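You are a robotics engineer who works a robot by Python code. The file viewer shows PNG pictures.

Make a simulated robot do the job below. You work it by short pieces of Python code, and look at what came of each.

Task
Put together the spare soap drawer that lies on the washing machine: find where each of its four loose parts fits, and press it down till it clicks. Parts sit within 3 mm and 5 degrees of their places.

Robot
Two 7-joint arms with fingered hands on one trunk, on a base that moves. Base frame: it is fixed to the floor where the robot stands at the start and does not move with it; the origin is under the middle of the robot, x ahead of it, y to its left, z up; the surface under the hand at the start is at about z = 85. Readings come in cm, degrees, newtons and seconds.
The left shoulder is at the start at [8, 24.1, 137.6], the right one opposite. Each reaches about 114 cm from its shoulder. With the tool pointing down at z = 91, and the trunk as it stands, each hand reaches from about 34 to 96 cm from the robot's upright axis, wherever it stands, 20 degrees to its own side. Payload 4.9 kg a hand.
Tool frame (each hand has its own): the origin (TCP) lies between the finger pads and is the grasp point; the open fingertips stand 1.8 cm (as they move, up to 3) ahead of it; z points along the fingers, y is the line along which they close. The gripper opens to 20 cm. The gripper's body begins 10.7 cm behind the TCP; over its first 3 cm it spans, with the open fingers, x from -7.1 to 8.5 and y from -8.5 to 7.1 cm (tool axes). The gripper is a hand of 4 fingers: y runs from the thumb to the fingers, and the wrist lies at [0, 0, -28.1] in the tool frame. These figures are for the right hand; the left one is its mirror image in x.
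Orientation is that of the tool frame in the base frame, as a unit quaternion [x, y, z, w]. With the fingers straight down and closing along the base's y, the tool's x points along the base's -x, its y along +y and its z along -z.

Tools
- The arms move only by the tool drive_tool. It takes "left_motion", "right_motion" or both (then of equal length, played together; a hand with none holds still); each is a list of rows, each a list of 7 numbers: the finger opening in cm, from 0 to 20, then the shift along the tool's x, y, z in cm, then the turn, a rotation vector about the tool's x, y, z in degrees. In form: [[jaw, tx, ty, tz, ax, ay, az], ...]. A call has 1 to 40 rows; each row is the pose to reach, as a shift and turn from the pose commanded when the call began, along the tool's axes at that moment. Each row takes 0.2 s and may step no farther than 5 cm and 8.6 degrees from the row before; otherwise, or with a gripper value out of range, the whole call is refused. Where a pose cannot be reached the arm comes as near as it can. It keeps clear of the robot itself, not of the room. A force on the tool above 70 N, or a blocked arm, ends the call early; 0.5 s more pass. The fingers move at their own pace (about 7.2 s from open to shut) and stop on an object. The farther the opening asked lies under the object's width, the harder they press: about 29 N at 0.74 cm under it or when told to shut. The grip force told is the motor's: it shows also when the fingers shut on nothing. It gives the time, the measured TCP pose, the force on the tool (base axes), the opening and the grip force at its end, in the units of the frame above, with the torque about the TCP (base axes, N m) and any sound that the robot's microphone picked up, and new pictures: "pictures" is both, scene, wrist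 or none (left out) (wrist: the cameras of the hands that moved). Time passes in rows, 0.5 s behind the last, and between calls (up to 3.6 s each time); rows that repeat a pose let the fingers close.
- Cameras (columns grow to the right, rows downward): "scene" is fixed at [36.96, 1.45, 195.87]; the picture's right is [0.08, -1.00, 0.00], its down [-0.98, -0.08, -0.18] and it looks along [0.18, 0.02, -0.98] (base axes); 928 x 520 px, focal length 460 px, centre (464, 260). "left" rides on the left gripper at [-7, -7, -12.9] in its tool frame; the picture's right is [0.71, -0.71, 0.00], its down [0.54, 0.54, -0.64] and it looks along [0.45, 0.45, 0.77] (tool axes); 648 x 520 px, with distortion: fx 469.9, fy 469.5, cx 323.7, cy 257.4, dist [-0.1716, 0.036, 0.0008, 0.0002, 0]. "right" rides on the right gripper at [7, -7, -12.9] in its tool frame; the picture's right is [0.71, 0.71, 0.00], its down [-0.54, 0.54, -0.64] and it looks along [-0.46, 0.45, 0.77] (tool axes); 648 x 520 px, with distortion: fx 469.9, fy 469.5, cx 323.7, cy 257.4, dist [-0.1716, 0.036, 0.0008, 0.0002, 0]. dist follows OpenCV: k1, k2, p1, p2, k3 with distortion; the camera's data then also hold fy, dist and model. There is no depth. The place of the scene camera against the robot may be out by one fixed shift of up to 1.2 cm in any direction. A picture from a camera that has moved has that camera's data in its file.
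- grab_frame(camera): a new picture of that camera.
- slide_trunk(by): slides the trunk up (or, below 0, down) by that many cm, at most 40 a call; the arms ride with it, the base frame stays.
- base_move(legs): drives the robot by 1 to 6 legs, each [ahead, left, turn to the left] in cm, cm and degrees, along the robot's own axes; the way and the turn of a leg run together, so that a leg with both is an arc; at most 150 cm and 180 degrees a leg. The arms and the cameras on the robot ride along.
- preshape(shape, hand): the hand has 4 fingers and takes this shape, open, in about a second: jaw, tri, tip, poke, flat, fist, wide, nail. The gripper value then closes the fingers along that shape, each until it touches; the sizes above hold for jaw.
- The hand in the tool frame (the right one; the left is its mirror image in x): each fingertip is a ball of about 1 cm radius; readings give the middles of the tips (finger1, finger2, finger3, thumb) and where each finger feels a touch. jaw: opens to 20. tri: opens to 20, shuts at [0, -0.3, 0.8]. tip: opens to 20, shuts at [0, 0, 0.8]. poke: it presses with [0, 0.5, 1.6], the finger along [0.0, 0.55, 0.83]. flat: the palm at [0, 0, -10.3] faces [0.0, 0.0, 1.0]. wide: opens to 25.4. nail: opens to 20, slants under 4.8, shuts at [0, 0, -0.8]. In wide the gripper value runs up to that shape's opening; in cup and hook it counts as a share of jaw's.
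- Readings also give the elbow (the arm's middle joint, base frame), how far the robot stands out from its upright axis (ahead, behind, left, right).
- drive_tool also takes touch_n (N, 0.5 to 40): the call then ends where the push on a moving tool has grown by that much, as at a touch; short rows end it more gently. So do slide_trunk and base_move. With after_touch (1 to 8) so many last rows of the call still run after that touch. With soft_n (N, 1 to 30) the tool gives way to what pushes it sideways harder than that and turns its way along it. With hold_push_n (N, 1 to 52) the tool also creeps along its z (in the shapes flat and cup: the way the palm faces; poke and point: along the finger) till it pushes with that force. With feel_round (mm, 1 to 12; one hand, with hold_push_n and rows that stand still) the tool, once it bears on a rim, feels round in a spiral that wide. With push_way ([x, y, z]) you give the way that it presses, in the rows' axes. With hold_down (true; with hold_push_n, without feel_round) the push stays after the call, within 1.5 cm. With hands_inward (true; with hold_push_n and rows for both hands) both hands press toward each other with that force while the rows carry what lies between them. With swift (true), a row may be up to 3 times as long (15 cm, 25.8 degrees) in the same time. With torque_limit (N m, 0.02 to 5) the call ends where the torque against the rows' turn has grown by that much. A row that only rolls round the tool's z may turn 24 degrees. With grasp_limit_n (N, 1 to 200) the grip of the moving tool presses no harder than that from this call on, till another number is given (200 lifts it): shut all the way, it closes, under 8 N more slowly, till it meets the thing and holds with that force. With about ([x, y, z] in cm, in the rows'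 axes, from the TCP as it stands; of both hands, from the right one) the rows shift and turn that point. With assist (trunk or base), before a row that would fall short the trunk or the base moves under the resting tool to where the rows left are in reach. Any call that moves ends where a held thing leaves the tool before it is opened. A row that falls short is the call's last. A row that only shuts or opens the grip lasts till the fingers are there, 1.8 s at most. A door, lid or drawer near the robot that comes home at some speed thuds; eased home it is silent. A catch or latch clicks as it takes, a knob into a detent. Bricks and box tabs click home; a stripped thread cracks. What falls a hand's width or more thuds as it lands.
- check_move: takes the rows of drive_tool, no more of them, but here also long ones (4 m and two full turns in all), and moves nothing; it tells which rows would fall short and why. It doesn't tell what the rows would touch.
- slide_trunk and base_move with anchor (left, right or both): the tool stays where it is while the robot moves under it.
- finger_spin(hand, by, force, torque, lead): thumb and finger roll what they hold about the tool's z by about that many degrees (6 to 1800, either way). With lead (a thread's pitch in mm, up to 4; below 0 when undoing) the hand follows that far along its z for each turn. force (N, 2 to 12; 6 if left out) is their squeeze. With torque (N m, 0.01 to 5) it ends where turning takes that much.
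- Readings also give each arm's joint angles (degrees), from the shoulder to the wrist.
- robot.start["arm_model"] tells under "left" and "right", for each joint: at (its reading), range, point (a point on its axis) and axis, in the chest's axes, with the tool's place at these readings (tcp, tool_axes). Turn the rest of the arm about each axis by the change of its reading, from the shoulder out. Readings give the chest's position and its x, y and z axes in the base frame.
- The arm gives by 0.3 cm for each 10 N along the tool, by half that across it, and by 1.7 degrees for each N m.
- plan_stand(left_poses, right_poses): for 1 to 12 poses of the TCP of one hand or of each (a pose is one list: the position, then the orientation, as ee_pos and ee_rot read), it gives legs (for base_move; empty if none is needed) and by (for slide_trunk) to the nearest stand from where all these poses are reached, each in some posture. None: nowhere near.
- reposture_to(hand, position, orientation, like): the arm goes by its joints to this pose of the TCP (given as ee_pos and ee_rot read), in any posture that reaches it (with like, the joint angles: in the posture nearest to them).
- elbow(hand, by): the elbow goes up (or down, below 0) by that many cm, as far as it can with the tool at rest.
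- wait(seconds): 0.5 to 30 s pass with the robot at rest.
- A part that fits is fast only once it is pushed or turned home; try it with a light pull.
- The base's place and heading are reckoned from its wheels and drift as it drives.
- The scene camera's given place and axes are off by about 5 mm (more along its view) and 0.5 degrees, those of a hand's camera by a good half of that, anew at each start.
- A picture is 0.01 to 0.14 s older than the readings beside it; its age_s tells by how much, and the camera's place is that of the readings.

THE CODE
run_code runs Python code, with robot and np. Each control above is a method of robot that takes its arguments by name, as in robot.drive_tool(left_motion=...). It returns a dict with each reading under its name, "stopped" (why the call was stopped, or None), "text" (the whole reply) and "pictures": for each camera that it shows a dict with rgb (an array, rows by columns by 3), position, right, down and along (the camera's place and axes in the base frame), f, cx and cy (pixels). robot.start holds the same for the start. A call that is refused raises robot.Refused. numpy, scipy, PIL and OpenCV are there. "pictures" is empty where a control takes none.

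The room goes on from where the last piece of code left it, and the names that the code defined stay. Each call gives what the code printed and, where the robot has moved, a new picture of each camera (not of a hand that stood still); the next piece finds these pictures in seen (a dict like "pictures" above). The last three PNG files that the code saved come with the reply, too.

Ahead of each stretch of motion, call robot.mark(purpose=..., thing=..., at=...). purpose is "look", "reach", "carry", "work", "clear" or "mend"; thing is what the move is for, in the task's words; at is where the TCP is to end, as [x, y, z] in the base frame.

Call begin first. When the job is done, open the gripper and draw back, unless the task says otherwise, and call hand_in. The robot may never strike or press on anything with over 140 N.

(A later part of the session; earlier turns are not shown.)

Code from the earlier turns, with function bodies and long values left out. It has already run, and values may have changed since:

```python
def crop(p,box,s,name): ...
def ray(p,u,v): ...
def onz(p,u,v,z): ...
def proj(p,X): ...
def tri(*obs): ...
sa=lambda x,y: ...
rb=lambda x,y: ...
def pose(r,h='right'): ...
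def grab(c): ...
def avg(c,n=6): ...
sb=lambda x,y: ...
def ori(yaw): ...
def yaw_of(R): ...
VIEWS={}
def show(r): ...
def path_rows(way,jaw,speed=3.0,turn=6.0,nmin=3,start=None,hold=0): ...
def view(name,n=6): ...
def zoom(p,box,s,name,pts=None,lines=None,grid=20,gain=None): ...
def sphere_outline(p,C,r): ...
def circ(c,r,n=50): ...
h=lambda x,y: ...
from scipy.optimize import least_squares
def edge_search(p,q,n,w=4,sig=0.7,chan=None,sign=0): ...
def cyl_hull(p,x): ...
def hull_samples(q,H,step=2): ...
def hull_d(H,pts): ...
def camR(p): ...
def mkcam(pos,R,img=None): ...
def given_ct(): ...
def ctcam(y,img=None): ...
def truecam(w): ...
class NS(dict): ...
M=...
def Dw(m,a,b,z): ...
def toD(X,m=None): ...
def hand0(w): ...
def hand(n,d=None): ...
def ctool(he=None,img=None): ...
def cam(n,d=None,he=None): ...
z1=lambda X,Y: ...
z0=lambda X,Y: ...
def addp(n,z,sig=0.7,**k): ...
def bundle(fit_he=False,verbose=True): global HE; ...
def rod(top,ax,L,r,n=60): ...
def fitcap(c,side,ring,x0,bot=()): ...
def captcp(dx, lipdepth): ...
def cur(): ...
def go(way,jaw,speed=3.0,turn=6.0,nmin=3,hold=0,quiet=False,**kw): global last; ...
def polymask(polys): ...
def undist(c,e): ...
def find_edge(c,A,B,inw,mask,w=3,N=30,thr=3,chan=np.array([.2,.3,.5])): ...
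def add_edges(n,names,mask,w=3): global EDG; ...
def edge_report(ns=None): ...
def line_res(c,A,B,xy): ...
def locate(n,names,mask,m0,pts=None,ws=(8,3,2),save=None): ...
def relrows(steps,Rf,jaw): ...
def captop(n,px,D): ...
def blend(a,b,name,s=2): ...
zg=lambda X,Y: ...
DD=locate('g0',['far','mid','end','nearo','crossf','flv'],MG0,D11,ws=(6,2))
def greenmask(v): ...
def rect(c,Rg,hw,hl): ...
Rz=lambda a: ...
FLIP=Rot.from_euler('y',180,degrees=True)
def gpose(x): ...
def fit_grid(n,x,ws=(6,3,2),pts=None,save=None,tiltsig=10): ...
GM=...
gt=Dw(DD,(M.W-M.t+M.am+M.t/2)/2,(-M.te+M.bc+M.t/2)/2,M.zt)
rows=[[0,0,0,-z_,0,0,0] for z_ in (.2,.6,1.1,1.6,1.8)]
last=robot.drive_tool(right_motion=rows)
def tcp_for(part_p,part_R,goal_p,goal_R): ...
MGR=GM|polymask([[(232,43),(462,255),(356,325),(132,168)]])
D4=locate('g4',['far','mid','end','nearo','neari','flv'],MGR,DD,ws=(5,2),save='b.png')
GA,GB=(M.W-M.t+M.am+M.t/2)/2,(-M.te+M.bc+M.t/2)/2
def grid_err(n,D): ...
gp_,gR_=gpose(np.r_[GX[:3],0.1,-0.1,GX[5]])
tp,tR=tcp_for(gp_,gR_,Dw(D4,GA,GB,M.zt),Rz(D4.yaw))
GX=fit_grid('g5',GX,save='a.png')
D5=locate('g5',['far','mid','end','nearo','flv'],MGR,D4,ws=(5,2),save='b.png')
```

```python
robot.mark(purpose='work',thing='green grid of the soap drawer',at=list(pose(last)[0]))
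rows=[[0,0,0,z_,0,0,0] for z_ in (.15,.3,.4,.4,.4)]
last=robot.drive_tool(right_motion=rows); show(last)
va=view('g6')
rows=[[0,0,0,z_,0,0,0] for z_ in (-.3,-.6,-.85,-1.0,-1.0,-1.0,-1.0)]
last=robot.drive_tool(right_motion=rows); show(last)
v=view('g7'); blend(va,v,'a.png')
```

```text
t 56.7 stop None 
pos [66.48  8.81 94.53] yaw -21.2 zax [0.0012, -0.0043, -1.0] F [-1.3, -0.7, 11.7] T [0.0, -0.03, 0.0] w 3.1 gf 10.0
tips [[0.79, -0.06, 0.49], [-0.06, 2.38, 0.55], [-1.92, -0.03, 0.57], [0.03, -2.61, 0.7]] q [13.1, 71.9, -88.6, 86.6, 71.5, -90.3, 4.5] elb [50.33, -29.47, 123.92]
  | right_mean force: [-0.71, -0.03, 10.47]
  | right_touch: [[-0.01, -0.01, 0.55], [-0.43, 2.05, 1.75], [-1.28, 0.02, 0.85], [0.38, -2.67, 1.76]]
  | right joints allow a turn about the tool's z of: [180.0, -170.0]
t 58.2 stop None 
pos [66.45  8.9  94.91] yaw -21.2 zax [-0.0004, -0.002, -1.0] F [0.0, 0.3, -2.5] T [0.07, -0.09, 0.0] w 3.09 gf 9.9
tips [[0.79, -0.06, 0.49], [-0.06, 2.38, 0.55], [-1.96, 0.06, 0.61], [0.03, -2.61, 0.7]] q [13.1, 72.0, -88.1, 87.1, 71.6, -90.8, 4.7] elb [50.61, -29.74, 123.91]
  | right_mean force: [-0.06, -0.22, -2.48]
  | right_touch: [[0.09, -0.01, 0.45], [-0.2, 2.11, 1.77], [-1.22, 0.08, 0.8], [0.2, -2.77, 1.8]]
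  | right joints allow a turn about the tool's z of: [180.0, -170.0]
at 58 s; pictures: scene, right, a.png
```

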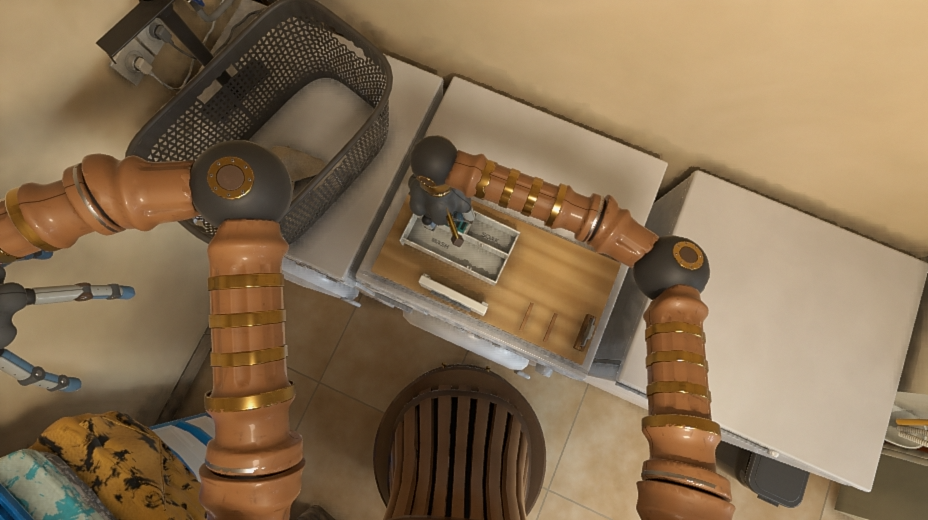

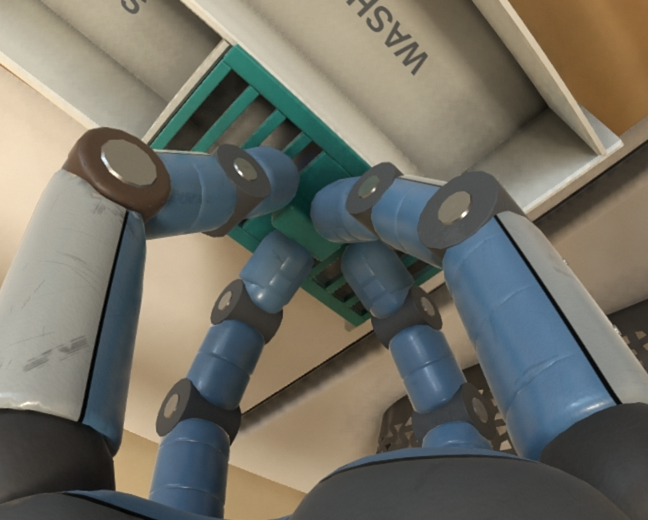

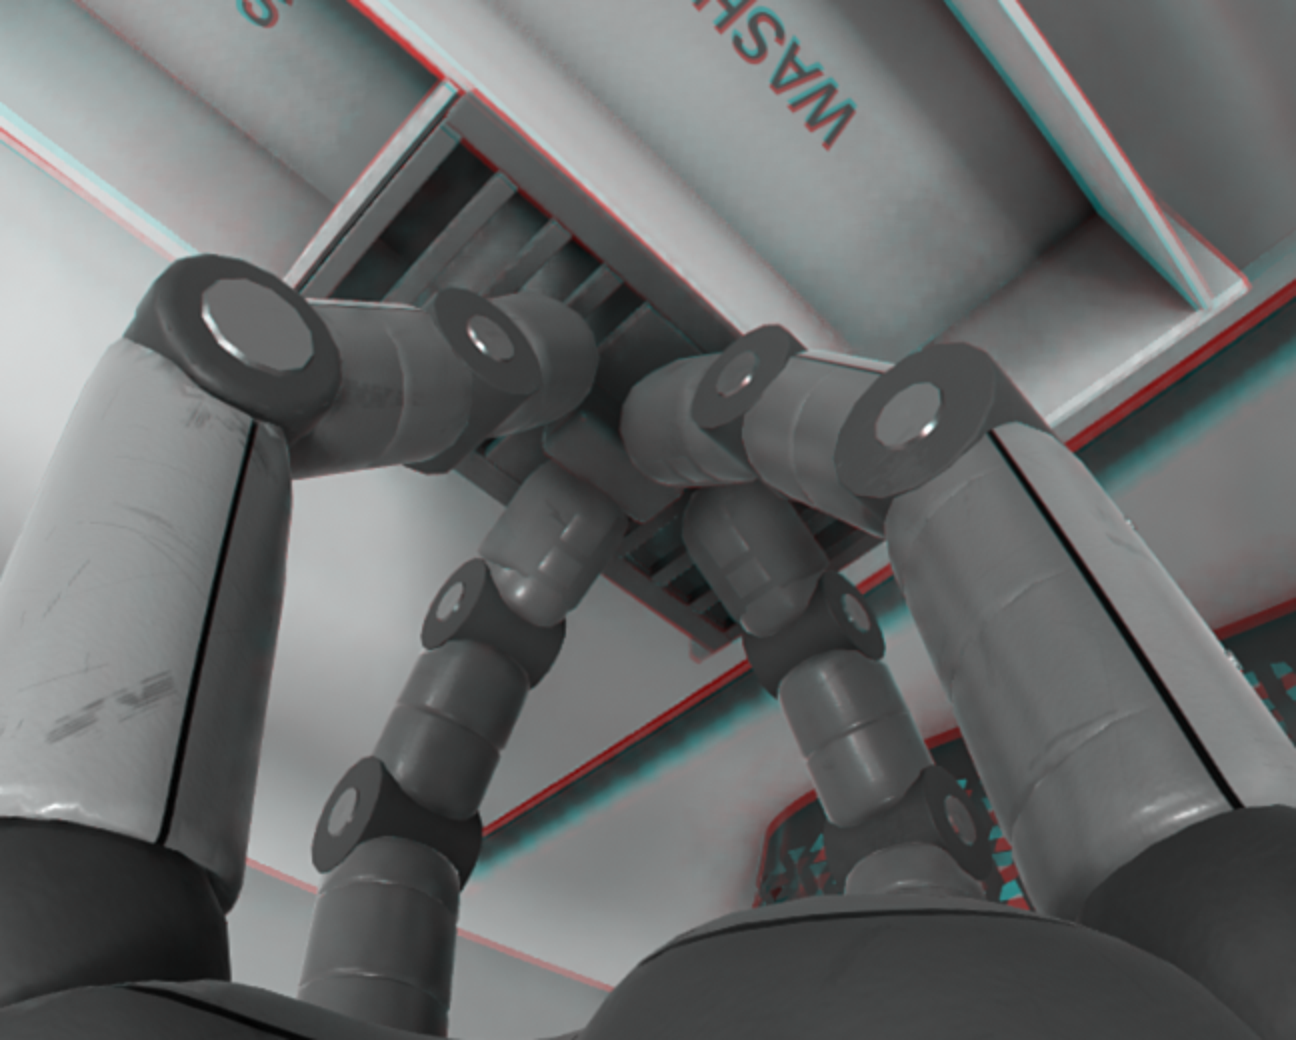

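```python
zA=zoom(VIEWS['g1'],(0,0,170,150),6,'a.png'); zB=zoom(VIEWS['g3'],(0,0,170,160),6,'b.png'); zC=zoom(VIEWS['start'],(480,0,600,80),8,'c.png')
```

```text
at 58 s; pictures: a.png, b.png, c.png
```

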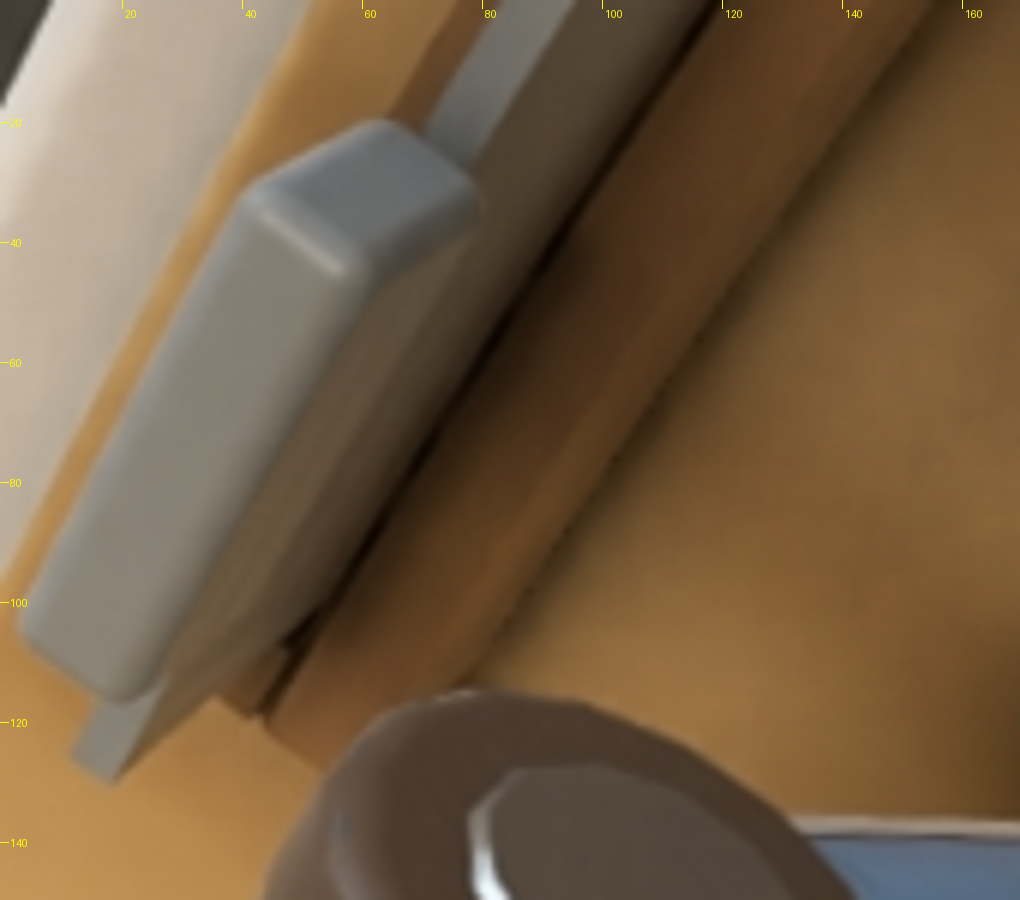

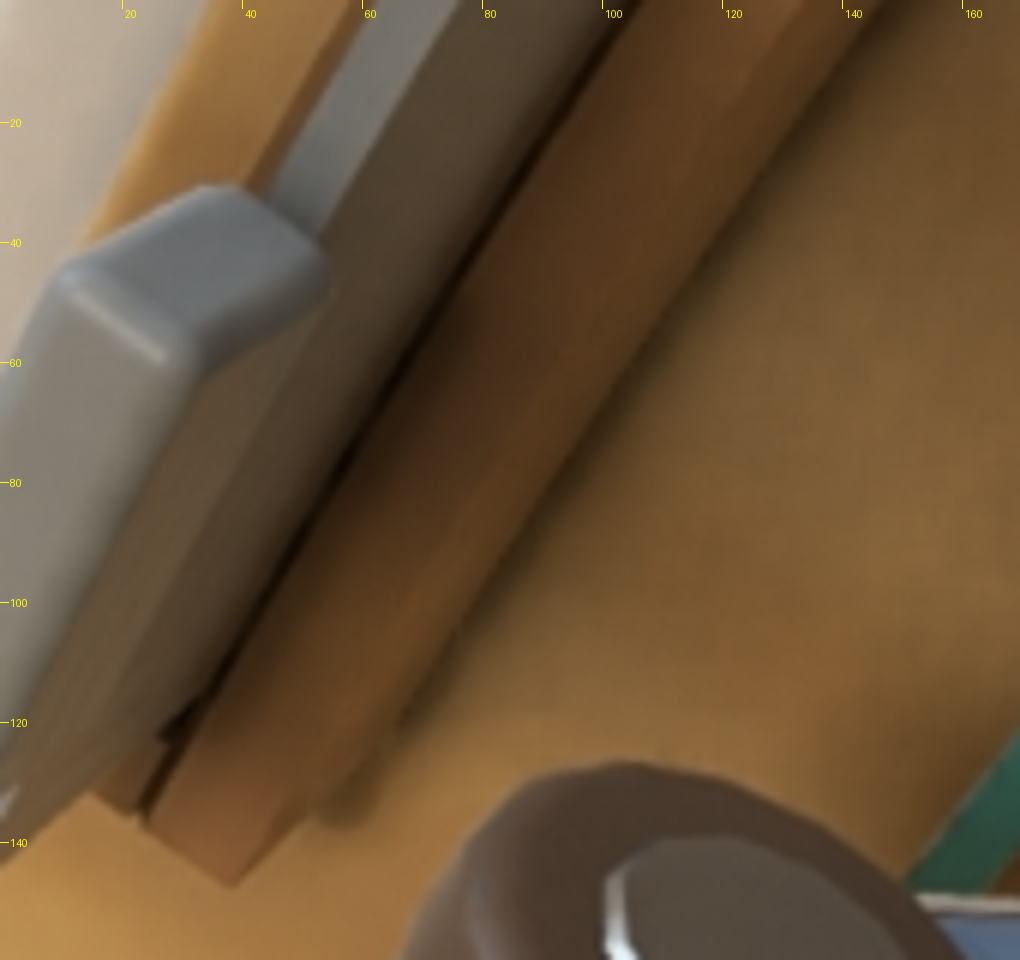

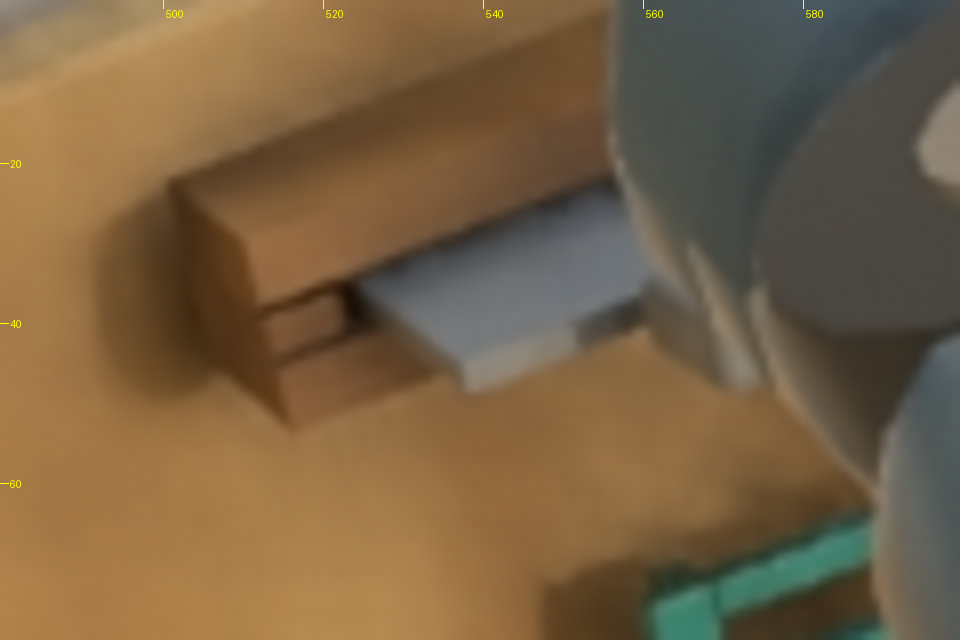

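```python
c1,c3,c0=cam('g1'),cam('g3'),cam('start')
X1,e=tri((c1,*zA(110,786)),(c0,*zC(470,396))); print('plate far-left top',X1,toD(X1),e)
X2,e=tri((c1,*zA(68,758)),(c0,*zC(463,360))); print('plate far-right top',X2,toD(X2),e)
X3,e=tri((c1,*zA(125,712)),(c0,*zC(733,402))); print('tab far-left top',X3,toD(X3),e)
X4,e=tri((c3,*zB(232,890)),(c0,*zC(292,434))); print('stand',X4,toD(X4),e)
T=[onz(c1,*zA(*q),X3[2]) for q in [(125,712),(10,635),(248,180),(380,268)]]
print([toD(t) for t in T],np.mean(T,0))
a,b=onz(c1,*zA(110,786),X1[2]),onz(c1,*zA(575,0),X1[2]); print(np.degrees(np.arctan2(*(a-b)[[1,0]])))
DV=np.mean(T,0)
```

```text
plate far-left top [ 45.36 -26.5   91.84] [ -4.75 -46.3   91.84] [0.05, 0.05]
plate far-right top [ 45.26 -26.8   91.83] [ -4.75 -46.62  91.83] [0.08, 0.08]
tab far-left top [ 43.78 -25.68  93.4 ] [ -6.51 -46.06  93.4 ] [0.04, 0.04]
stand [ 46.52 -26.08  89.25] [ -3.79 -45.52  89.25] [0.02, 0.02]
[array([ -6.48, -46.03,  93.4 ]), array([ -6.45, -46.75,  93.4 ]), array([ -9.55, -46.77,  93.4 ]), array([ -9.61, -46.01,  93.4 ])] [ 42.25 -25.49  93.4 ]
-19.532766674911958
at 58 s; pictures: none, as the robot has not moved
```

```python
p,R=pose(last)
robot.mark(purpose='clear',thing='green grid of the soap drawer',at=list(p+[0,0,-.4]))
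last=robot.drive_tool(right_motion=[[0,0,0,.22,0,0,0],[0,0,0,.42,0,0,0],[4.2,0,0,.42,0,0,0]])
print(last['right_fingertips'],last['right_contact_force'],last['stopped'])
tp_=np.array(last['right_fingertips'])
if tp_[0,0]>2 and tp_[2,0]<-2.5:
    robot.mark(purpose='reach',thing='grey divider of the soap drawer',at=[DV[0],DV[1],93.7])
    go([(p+[-1,-1.5,4.2],ori(-20.7)),([45,-21.7,99.3],ori(-19.5)),([DV[0],DV[1],96.6],ori(-19.5))],4.2,speed=3.1)
    v=view('d1'); zA=zoom(v,(160,60,480,330),4,'a.png')
    S4=avg('scene'); crop(S4,(380,160,630,380),4,'b.png')
```

```text
[[3.07, -0.01, 0.79], [0.0, 2.99, 0.79], [-2.82, -0.01, 0.67], [0.0, -2.99, 0.78]] [0.2, 0.5, 1.1] None
t 65.0 stop None 
pos [ 42.18 -25.7   96.77] yaw -19.23 zax [-0.0036, 0.0026, -1.0] F [0.4, 0.6, -0.3] T [-0.02, 0.0, 0.02] w 4.17 gf 0.1
tips [[3.07, -0.01, 0.7], [0.0, 2.99, 0.79], [-3.11, 0.04, 0.83], [0.0, -2.99, 0.78]] q [72.6, 72.7, -105.5, 141.6, 67.3, -94.1, -0.2] elb [24.58, -63.02, 123.29]
  | right joints allow a turn about the tool's z of: [180.0, -190.0]
at 65 s; pictures: scene, right, a.png, b.png
```

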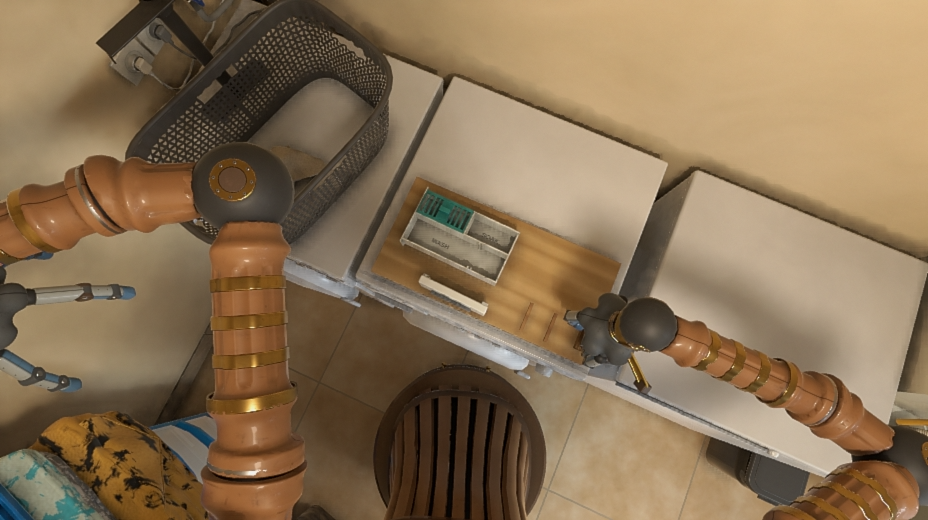

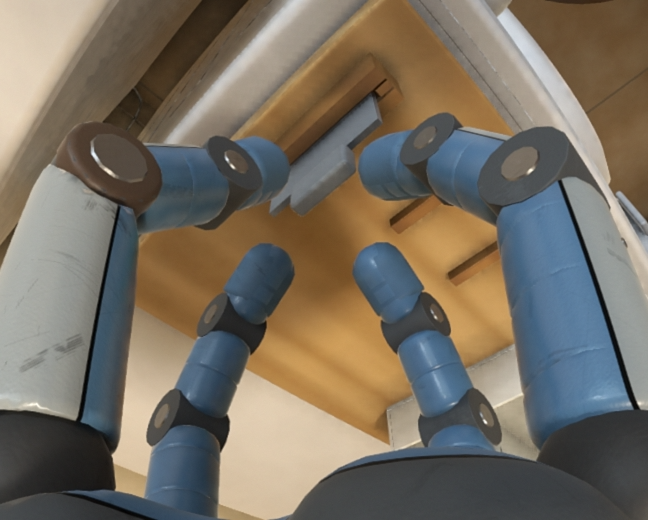

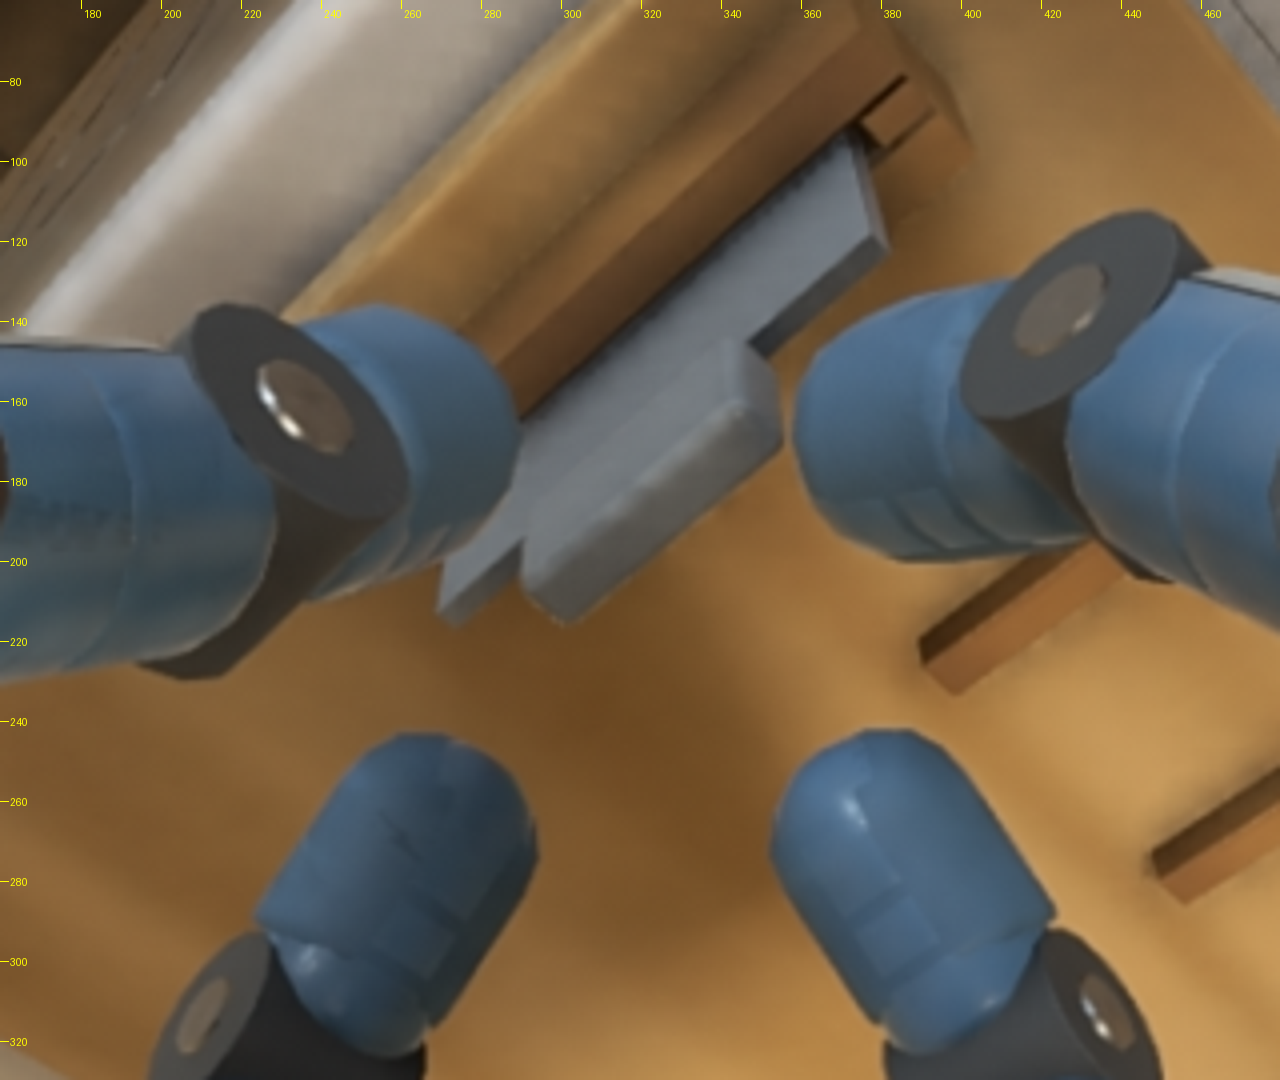

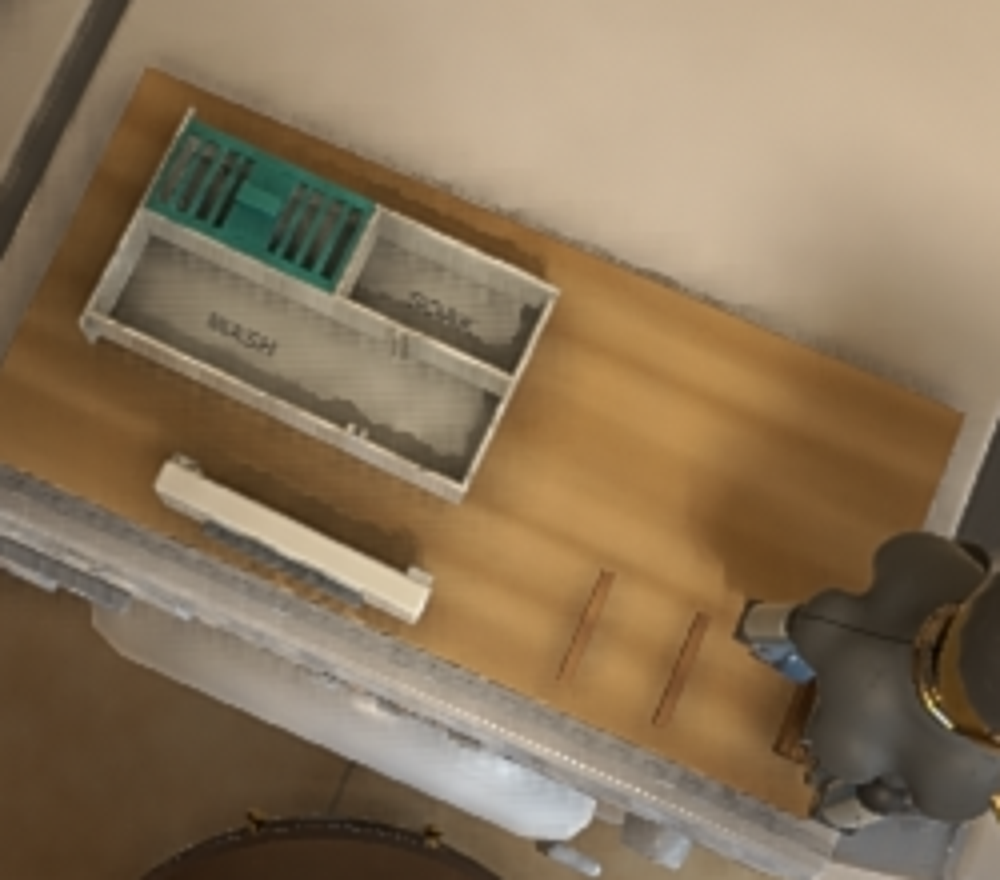

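```python
cd=cam('d1'); zg1=lambda X,Y:((X+.5)/6-.5,(Y+.5)/6-.5)
for nm,a,b,c_ in [('pFL',(457,629),(110,786),(470,396)),('pFR',(435,612),(68,758),(463,360)),('tFL',(567,630),(125,712),(733,402))]:
    print(nm,tri((cd,*zA(*a)),(c1,*zg1(*b)),(c0,*zC(*c_))))
p,R=hand('d1')
K=[onz(cd,*zA(*q),91.85) for q in [(435,612),(457,629),(872,233),(891,252)]]
print([R.inv().apply(k-p) for k in K],np.mean(K,0))
d=(K[0]+K[1]-K[2]-K[3])/2; DYAW=np.degrees(np.arctan2(d[1],d[0])); print(np.linalg.norm(d),DYAW,'slot',M.am-M.t/2+M.W-M.t)
T=[onz(cd,*zA(*q),93.4) for q in [(567,630),(518,590),(786,441)]]
print([R.inv().apply(k-p) for k in T],(T[1]+T[2])/2,p)
```

```text
pFL (array([ 45.37, -26.5 ,  91.85]), [0.03, 0.05, 0.06])
pFR (array([ 45.27, -26.81,  91.84]), [0.03, 0.08, 0.08])
tFL (array([ 43.81, -25.71,  93.42]), [0.06, 0.06, 0.05])
[array([-3.41, -0.12,  4.87]), array([-3.41,  0.22,  4.87]), array([ 3.18, -0.05,  4.89]), array([3.18, 0.24, 4.89])] [ 42.24 -25.56  91.85]
6.594331995558437 -19.615177545712367 slot 6.584229085391623
[array([-1.7 ,  0.43,  3.33]), array([-1.69, -0.28,  3.33]), array([1.47, 0.4 , 3.34])] [ 42.24 -25.57  93.4 ] [ 42.12 -25.61  96.73]
at 65 s; pictures: none, as the robot has not moved
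```

```python
rows=path_rows([([42.24,-25.56,93.72],ori(-19.55))],4.2,speed=0.8,start=cur())
rows+=[[0]+rows[-1][1:]]*3
last=robot.drive_tool(right_motion=rows,grasp_limit_n=10); show(last)
v=view('d2'); zA=zoom(v,(200,70,460,310),5,'a.png')
```

```text
t 68.5 stop None 
pos [ 42.38 -25.44  93.83] yaw -19.7 zax [-0.0039, 0.0007, -1.0] F [-0.8, -1.8, 8.0] T [-0.08, 0.02, 0.01] w 1.5 gf 10.0
tips [[2.43, 0.08, 0.63], [0.03, 0.83, 0.67], [-2.08, 0.17, 0.54], [-0.01, -1.37, 0.82]] q [72.4, 71.7, -109.3, 139.7, 63.8, -92.1, -0.4] elb [24.16, -63.03, 122.33]
  | right_mean force: [-0.28, -1.51, 7.88]
  | right_touch: [[2.01, 0.01, 1.11], [-0.06, 0.16, 0.62], [-1.67, -0.12, 1.02], [-0.05, -0.59, 0.77]]
  | right joints allow a turn about the tool's z of: [180.0, -200.0]
at 69 s; pictures: scene, right, a.png
```

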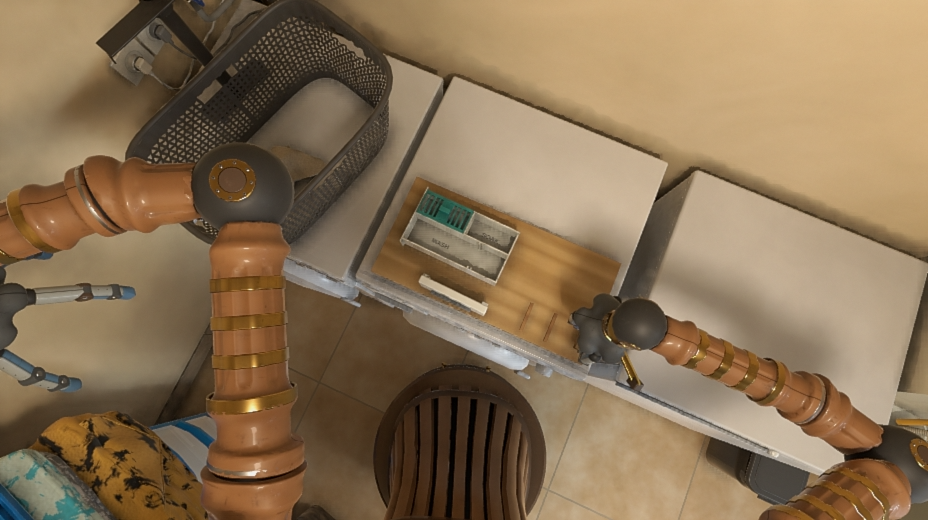

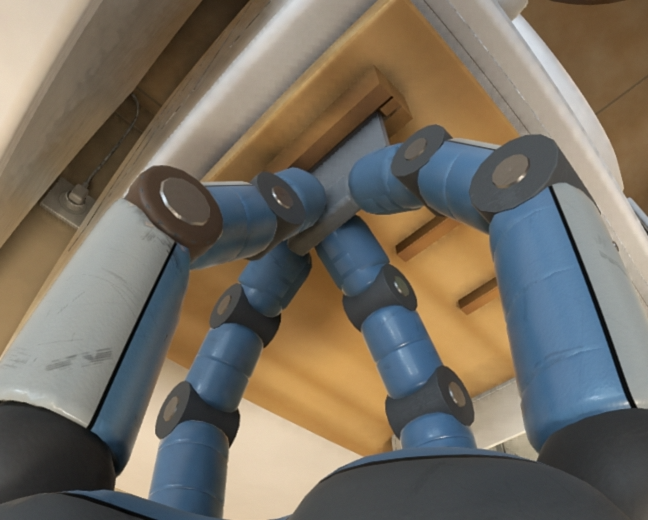

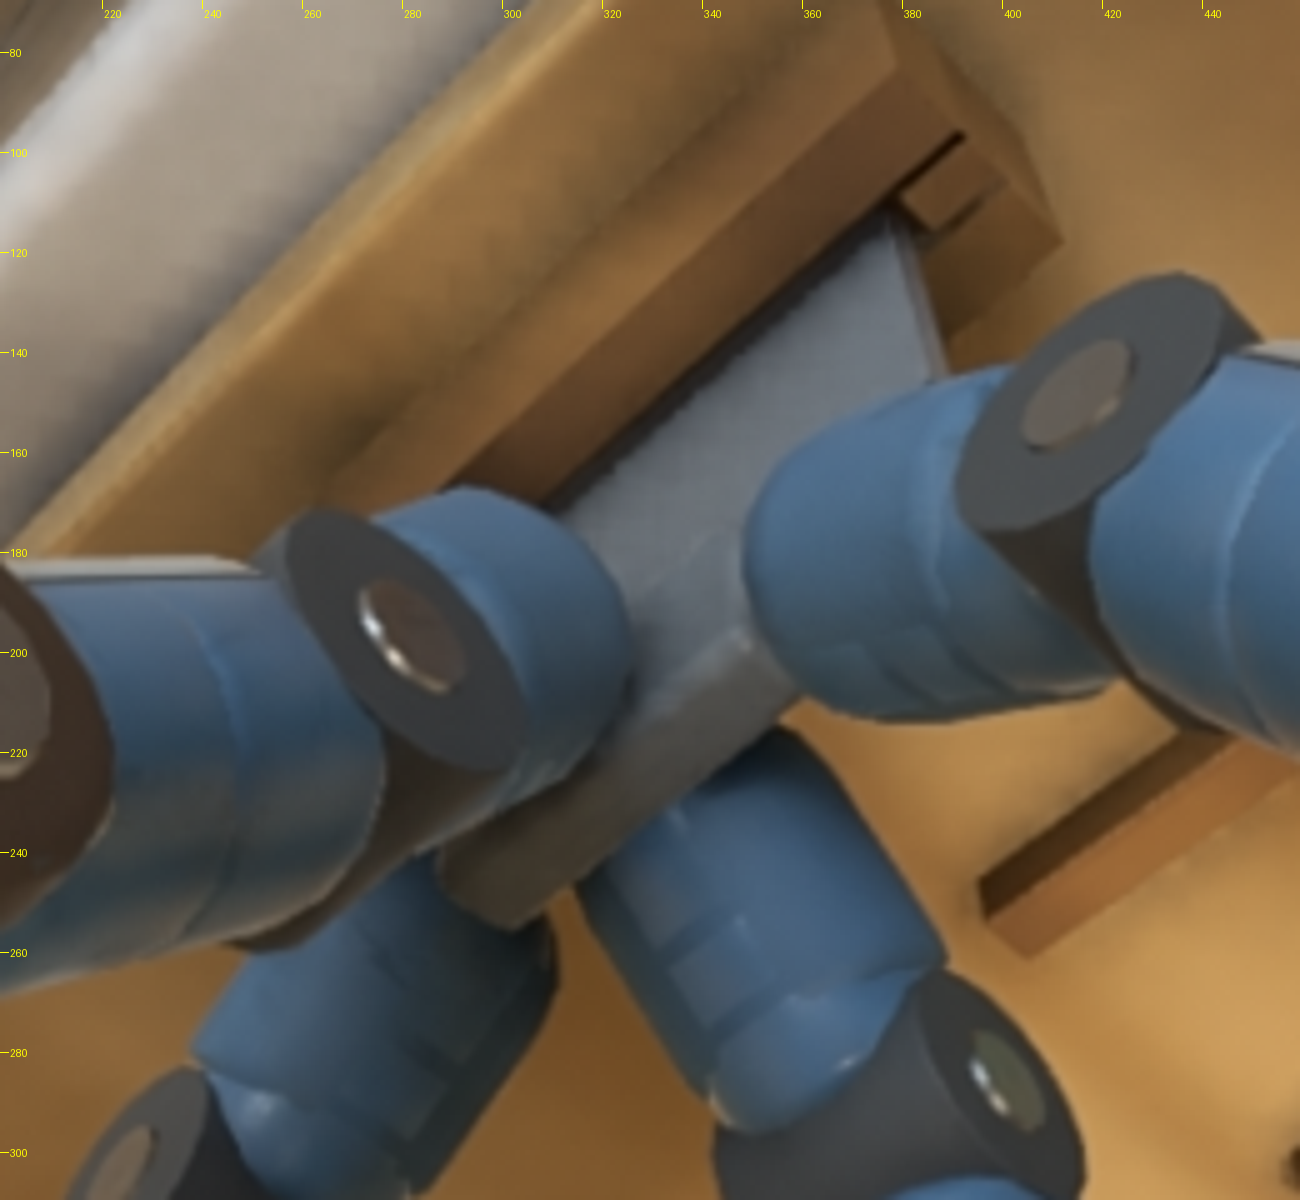

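```python
SA=(M.am-M.t/2-M.W+M.t)/2
robot.mark(purpose='carry',thing='grey divider of the soap drawer',at=list(Dw(D5,SA,M.bs,94.1)))
p,R=cur()
go([(p+R.apply([0,-.05,0])+[0,0,3.4],R)],0,speed=0.6)
v=view('d3'); zA=zoom(v,(200,70,460,310),5,'a.png')
```

```text
t 70.5 stop None 
pos [ 42.37 -25.48  96.98] yaw -19.81 zax [-0.0036, 0.0027, -1.0] F [0.1, 0.6, 0.6] T [0.03, 0.01, 0.03] w 1.46 gf 9.7
tips [[2.46, 0.12, 0.62], [0.03, 0.83, 0.67], [-2.08, 0.17, 0.54], [-0.01, -1.37, 0.82]] q [72.1, 73.2, -104.9, 141.5, 68.1, -94.0, 0.6] elb [24.89, -63.69, 123.96]
  | right_touch: [[1.8, -0.03, 0.83], [0.0, 0.21, 0.77], [-1.53, 0.02, 0.82], [-0.02, -0.59, 0.74]]
  | right joints allow a turn about the tool's z of: [180.0, -190.0]
at 70 s; pictures: scene, right, a.png
```

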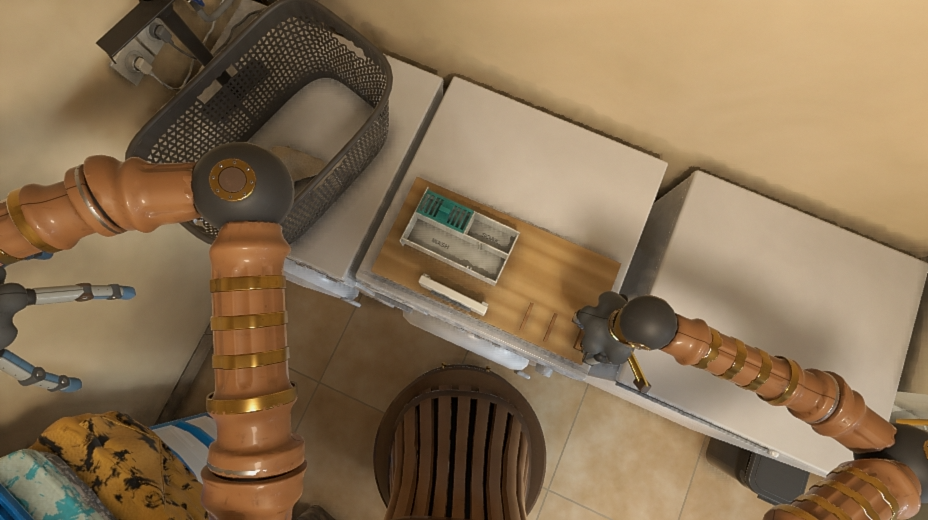

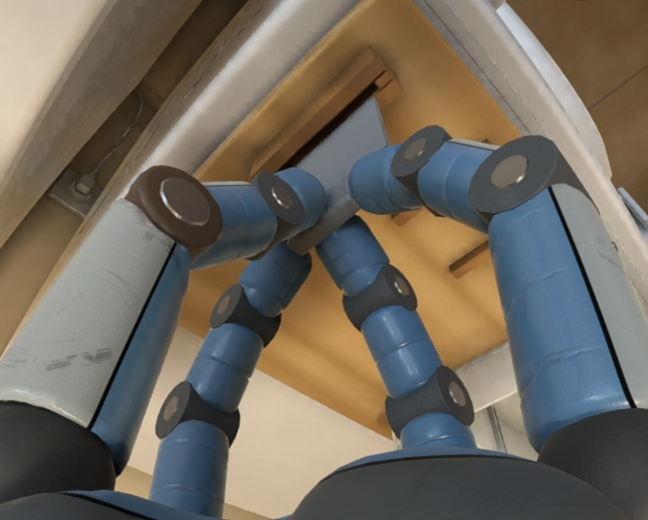

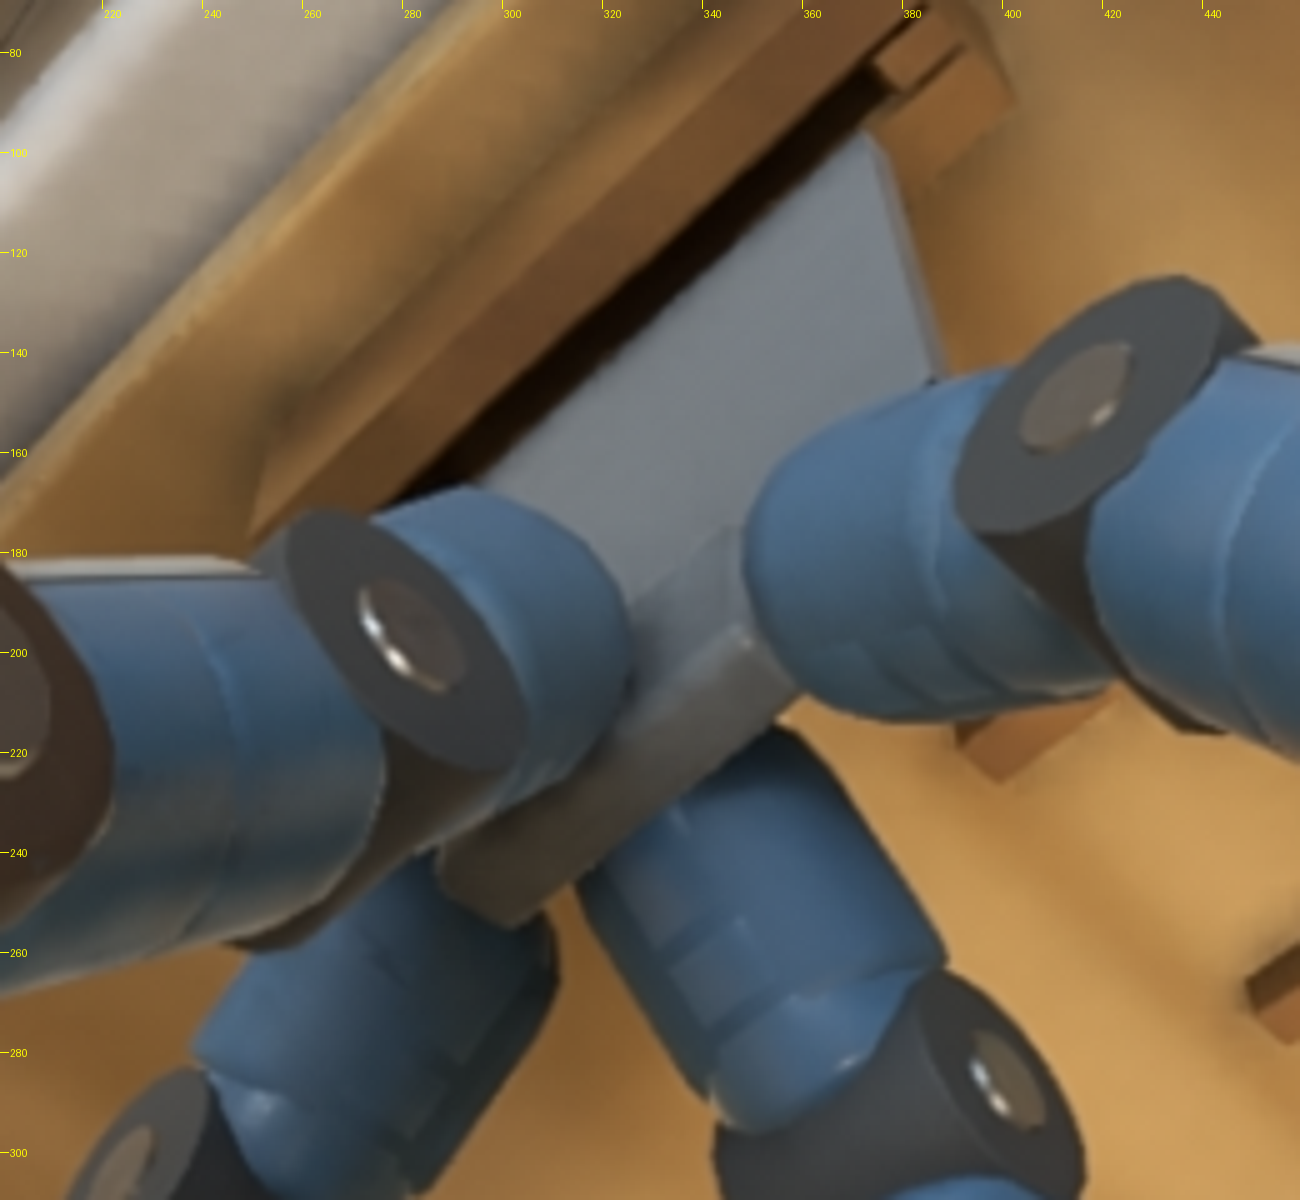

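```python
p2,R2=hand('d2'); print('from world',R2.inv().apply(np.array([42.24,-25.56,91.85])-p2),(R2.inv()*Rz(-19.55)*FLIP.inv()).as_rotvec(degrees=True))
hw,ht=3.27,0.16
dpts=[((-hw,-ht,0),zA(928,381)),((1.57,.36,1.56),zA(512,932)),((1.57,-.36,1.56),zA(437,885))]
def dres(x):
    c,Rr=gpose(x); H=x[6]; W=lambda k:c+Rr.apply(k); ct_=ctool()
    o=[(proj(ct_,W(k))[0]-q)/.8 for k,q in dpts+[((-hw,-ht,-H),zA(863,129))]]
    for A,B,qs in [((-hw,-ht,-H),(hw,-ht,-H),[(484,483),(680,297),(840,150)]),((-hw,ht,-H),(-hw,ht,0),[(887,155),(947,372)]),((-1.5,.36,1.56),(1.5,.36,1.56),[(575,881),(780,712)])]:
        o.append(line_res(ct_,W(A),W(B),undist(ct_,[zA(*q) for q in qs]))/.6)
    o.append((x-x0)/[.1,.1,.1,1,.7,.7,.15]); return np.concatenate(o)
x0=np.r_[R2.inv().apply(np.array([42.24,-25.56,91.85])-p2),(R2.inv()*Rz(-19.55)*FLIP.inv()).as_rotvec(degrees=True),4.9]
f=least_squares(dres,x0); DX=f.x; print(DX,f.fun)
dc,dR=gpose(DX); dbot=dc+dR.apply([0,0,-DX[6]]); print('bottom',dbot)
tp,tR=tcp_for(dbot,dR,Dw(D5,SA,M.bs,M.zt+0.7),Rz(D5.yaw)); print(tp)
go([([44.5,-21.8,100],ori(-20)),(tp+[-1.2,-2.5,0.7],tR),(tp,tR)],0,speed=2.8)
v=view('d4'); zB=zoom(v,(200,30,460,270),5,'a.png')
MD=polymask([[(0,370),(125,195),(140,168),(200,180),(262,172),(295,167),(372,95),(390,145),(430,125),(452,138),(545,135),(600,200),(648,330),(648,520),(540,460),(490,232),(420,205),(360,215),(418,290),(478,430),(390,430),(343,300),(315,255),(280,315),(235,420),(160,420),(212,305),(245,262),(190,270),(125,470),(0,520)]])
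D6=locate('d4',['far','mid','nearo','neari','backb','backt'],MD,D5,ws=(6,2),save='b.png')
```

```text
from world [ 0.04 -0.17  1.98] [-0.03 -0.17 -0.17]
[ 0.03  0.02  2.1   0.15 -0.43 -0.58  4.88] [-0.16 -1.43 -1.07  1.09 -0.36 -0.28 -0.04  0.11 -0.49  0.22  0.09  0.2
  0.39  0.11  0.6  -0.16  1.87  1.16  0.18 -0.38 -0.59 -0.11]
bottom [-0.01  0.01  6.98]
[57.36  0.77 99.93]
t 74.5 stop None 
pos [57.38  0.75 99.93] yaw -20.87 zax [-0.0023, -0.0016, -1.0] F [0.4, -0.4, -0.9] T [-0.02, -0.01, -0.01] w 1.45 gf 10.3
tips [[2.45, 0.1, 0.58], [0.03, 0.83, 0.67], [-2.08, 0.17, 0.54], [-0.01, -1.37, 0.82]] q [26.8, 72.7, -89.3, 111.1, 74.0, -96.8, 14.0] elb [47.98, -39.84, 124.35]
  | right_touch: [[1.86, -0.04, 0.81], [0.02, 0.3, 0.71], [-1.43, -0.01, 0.82], [-0.02, -0.55, 0.78]]
  | right joints allow a turn about the tool's z of: [160.0, -180.0]
drawer [ 66.16  15.56 -21.05  -0.02   0.08  -0.01] mid:9 0.19/0.64 nearo:10 0.67/0.15 neari:9 -0.88/0.30 backt:25 0.16/0.31
at 75 s; pictures: scene, right, a.png, b.png
```

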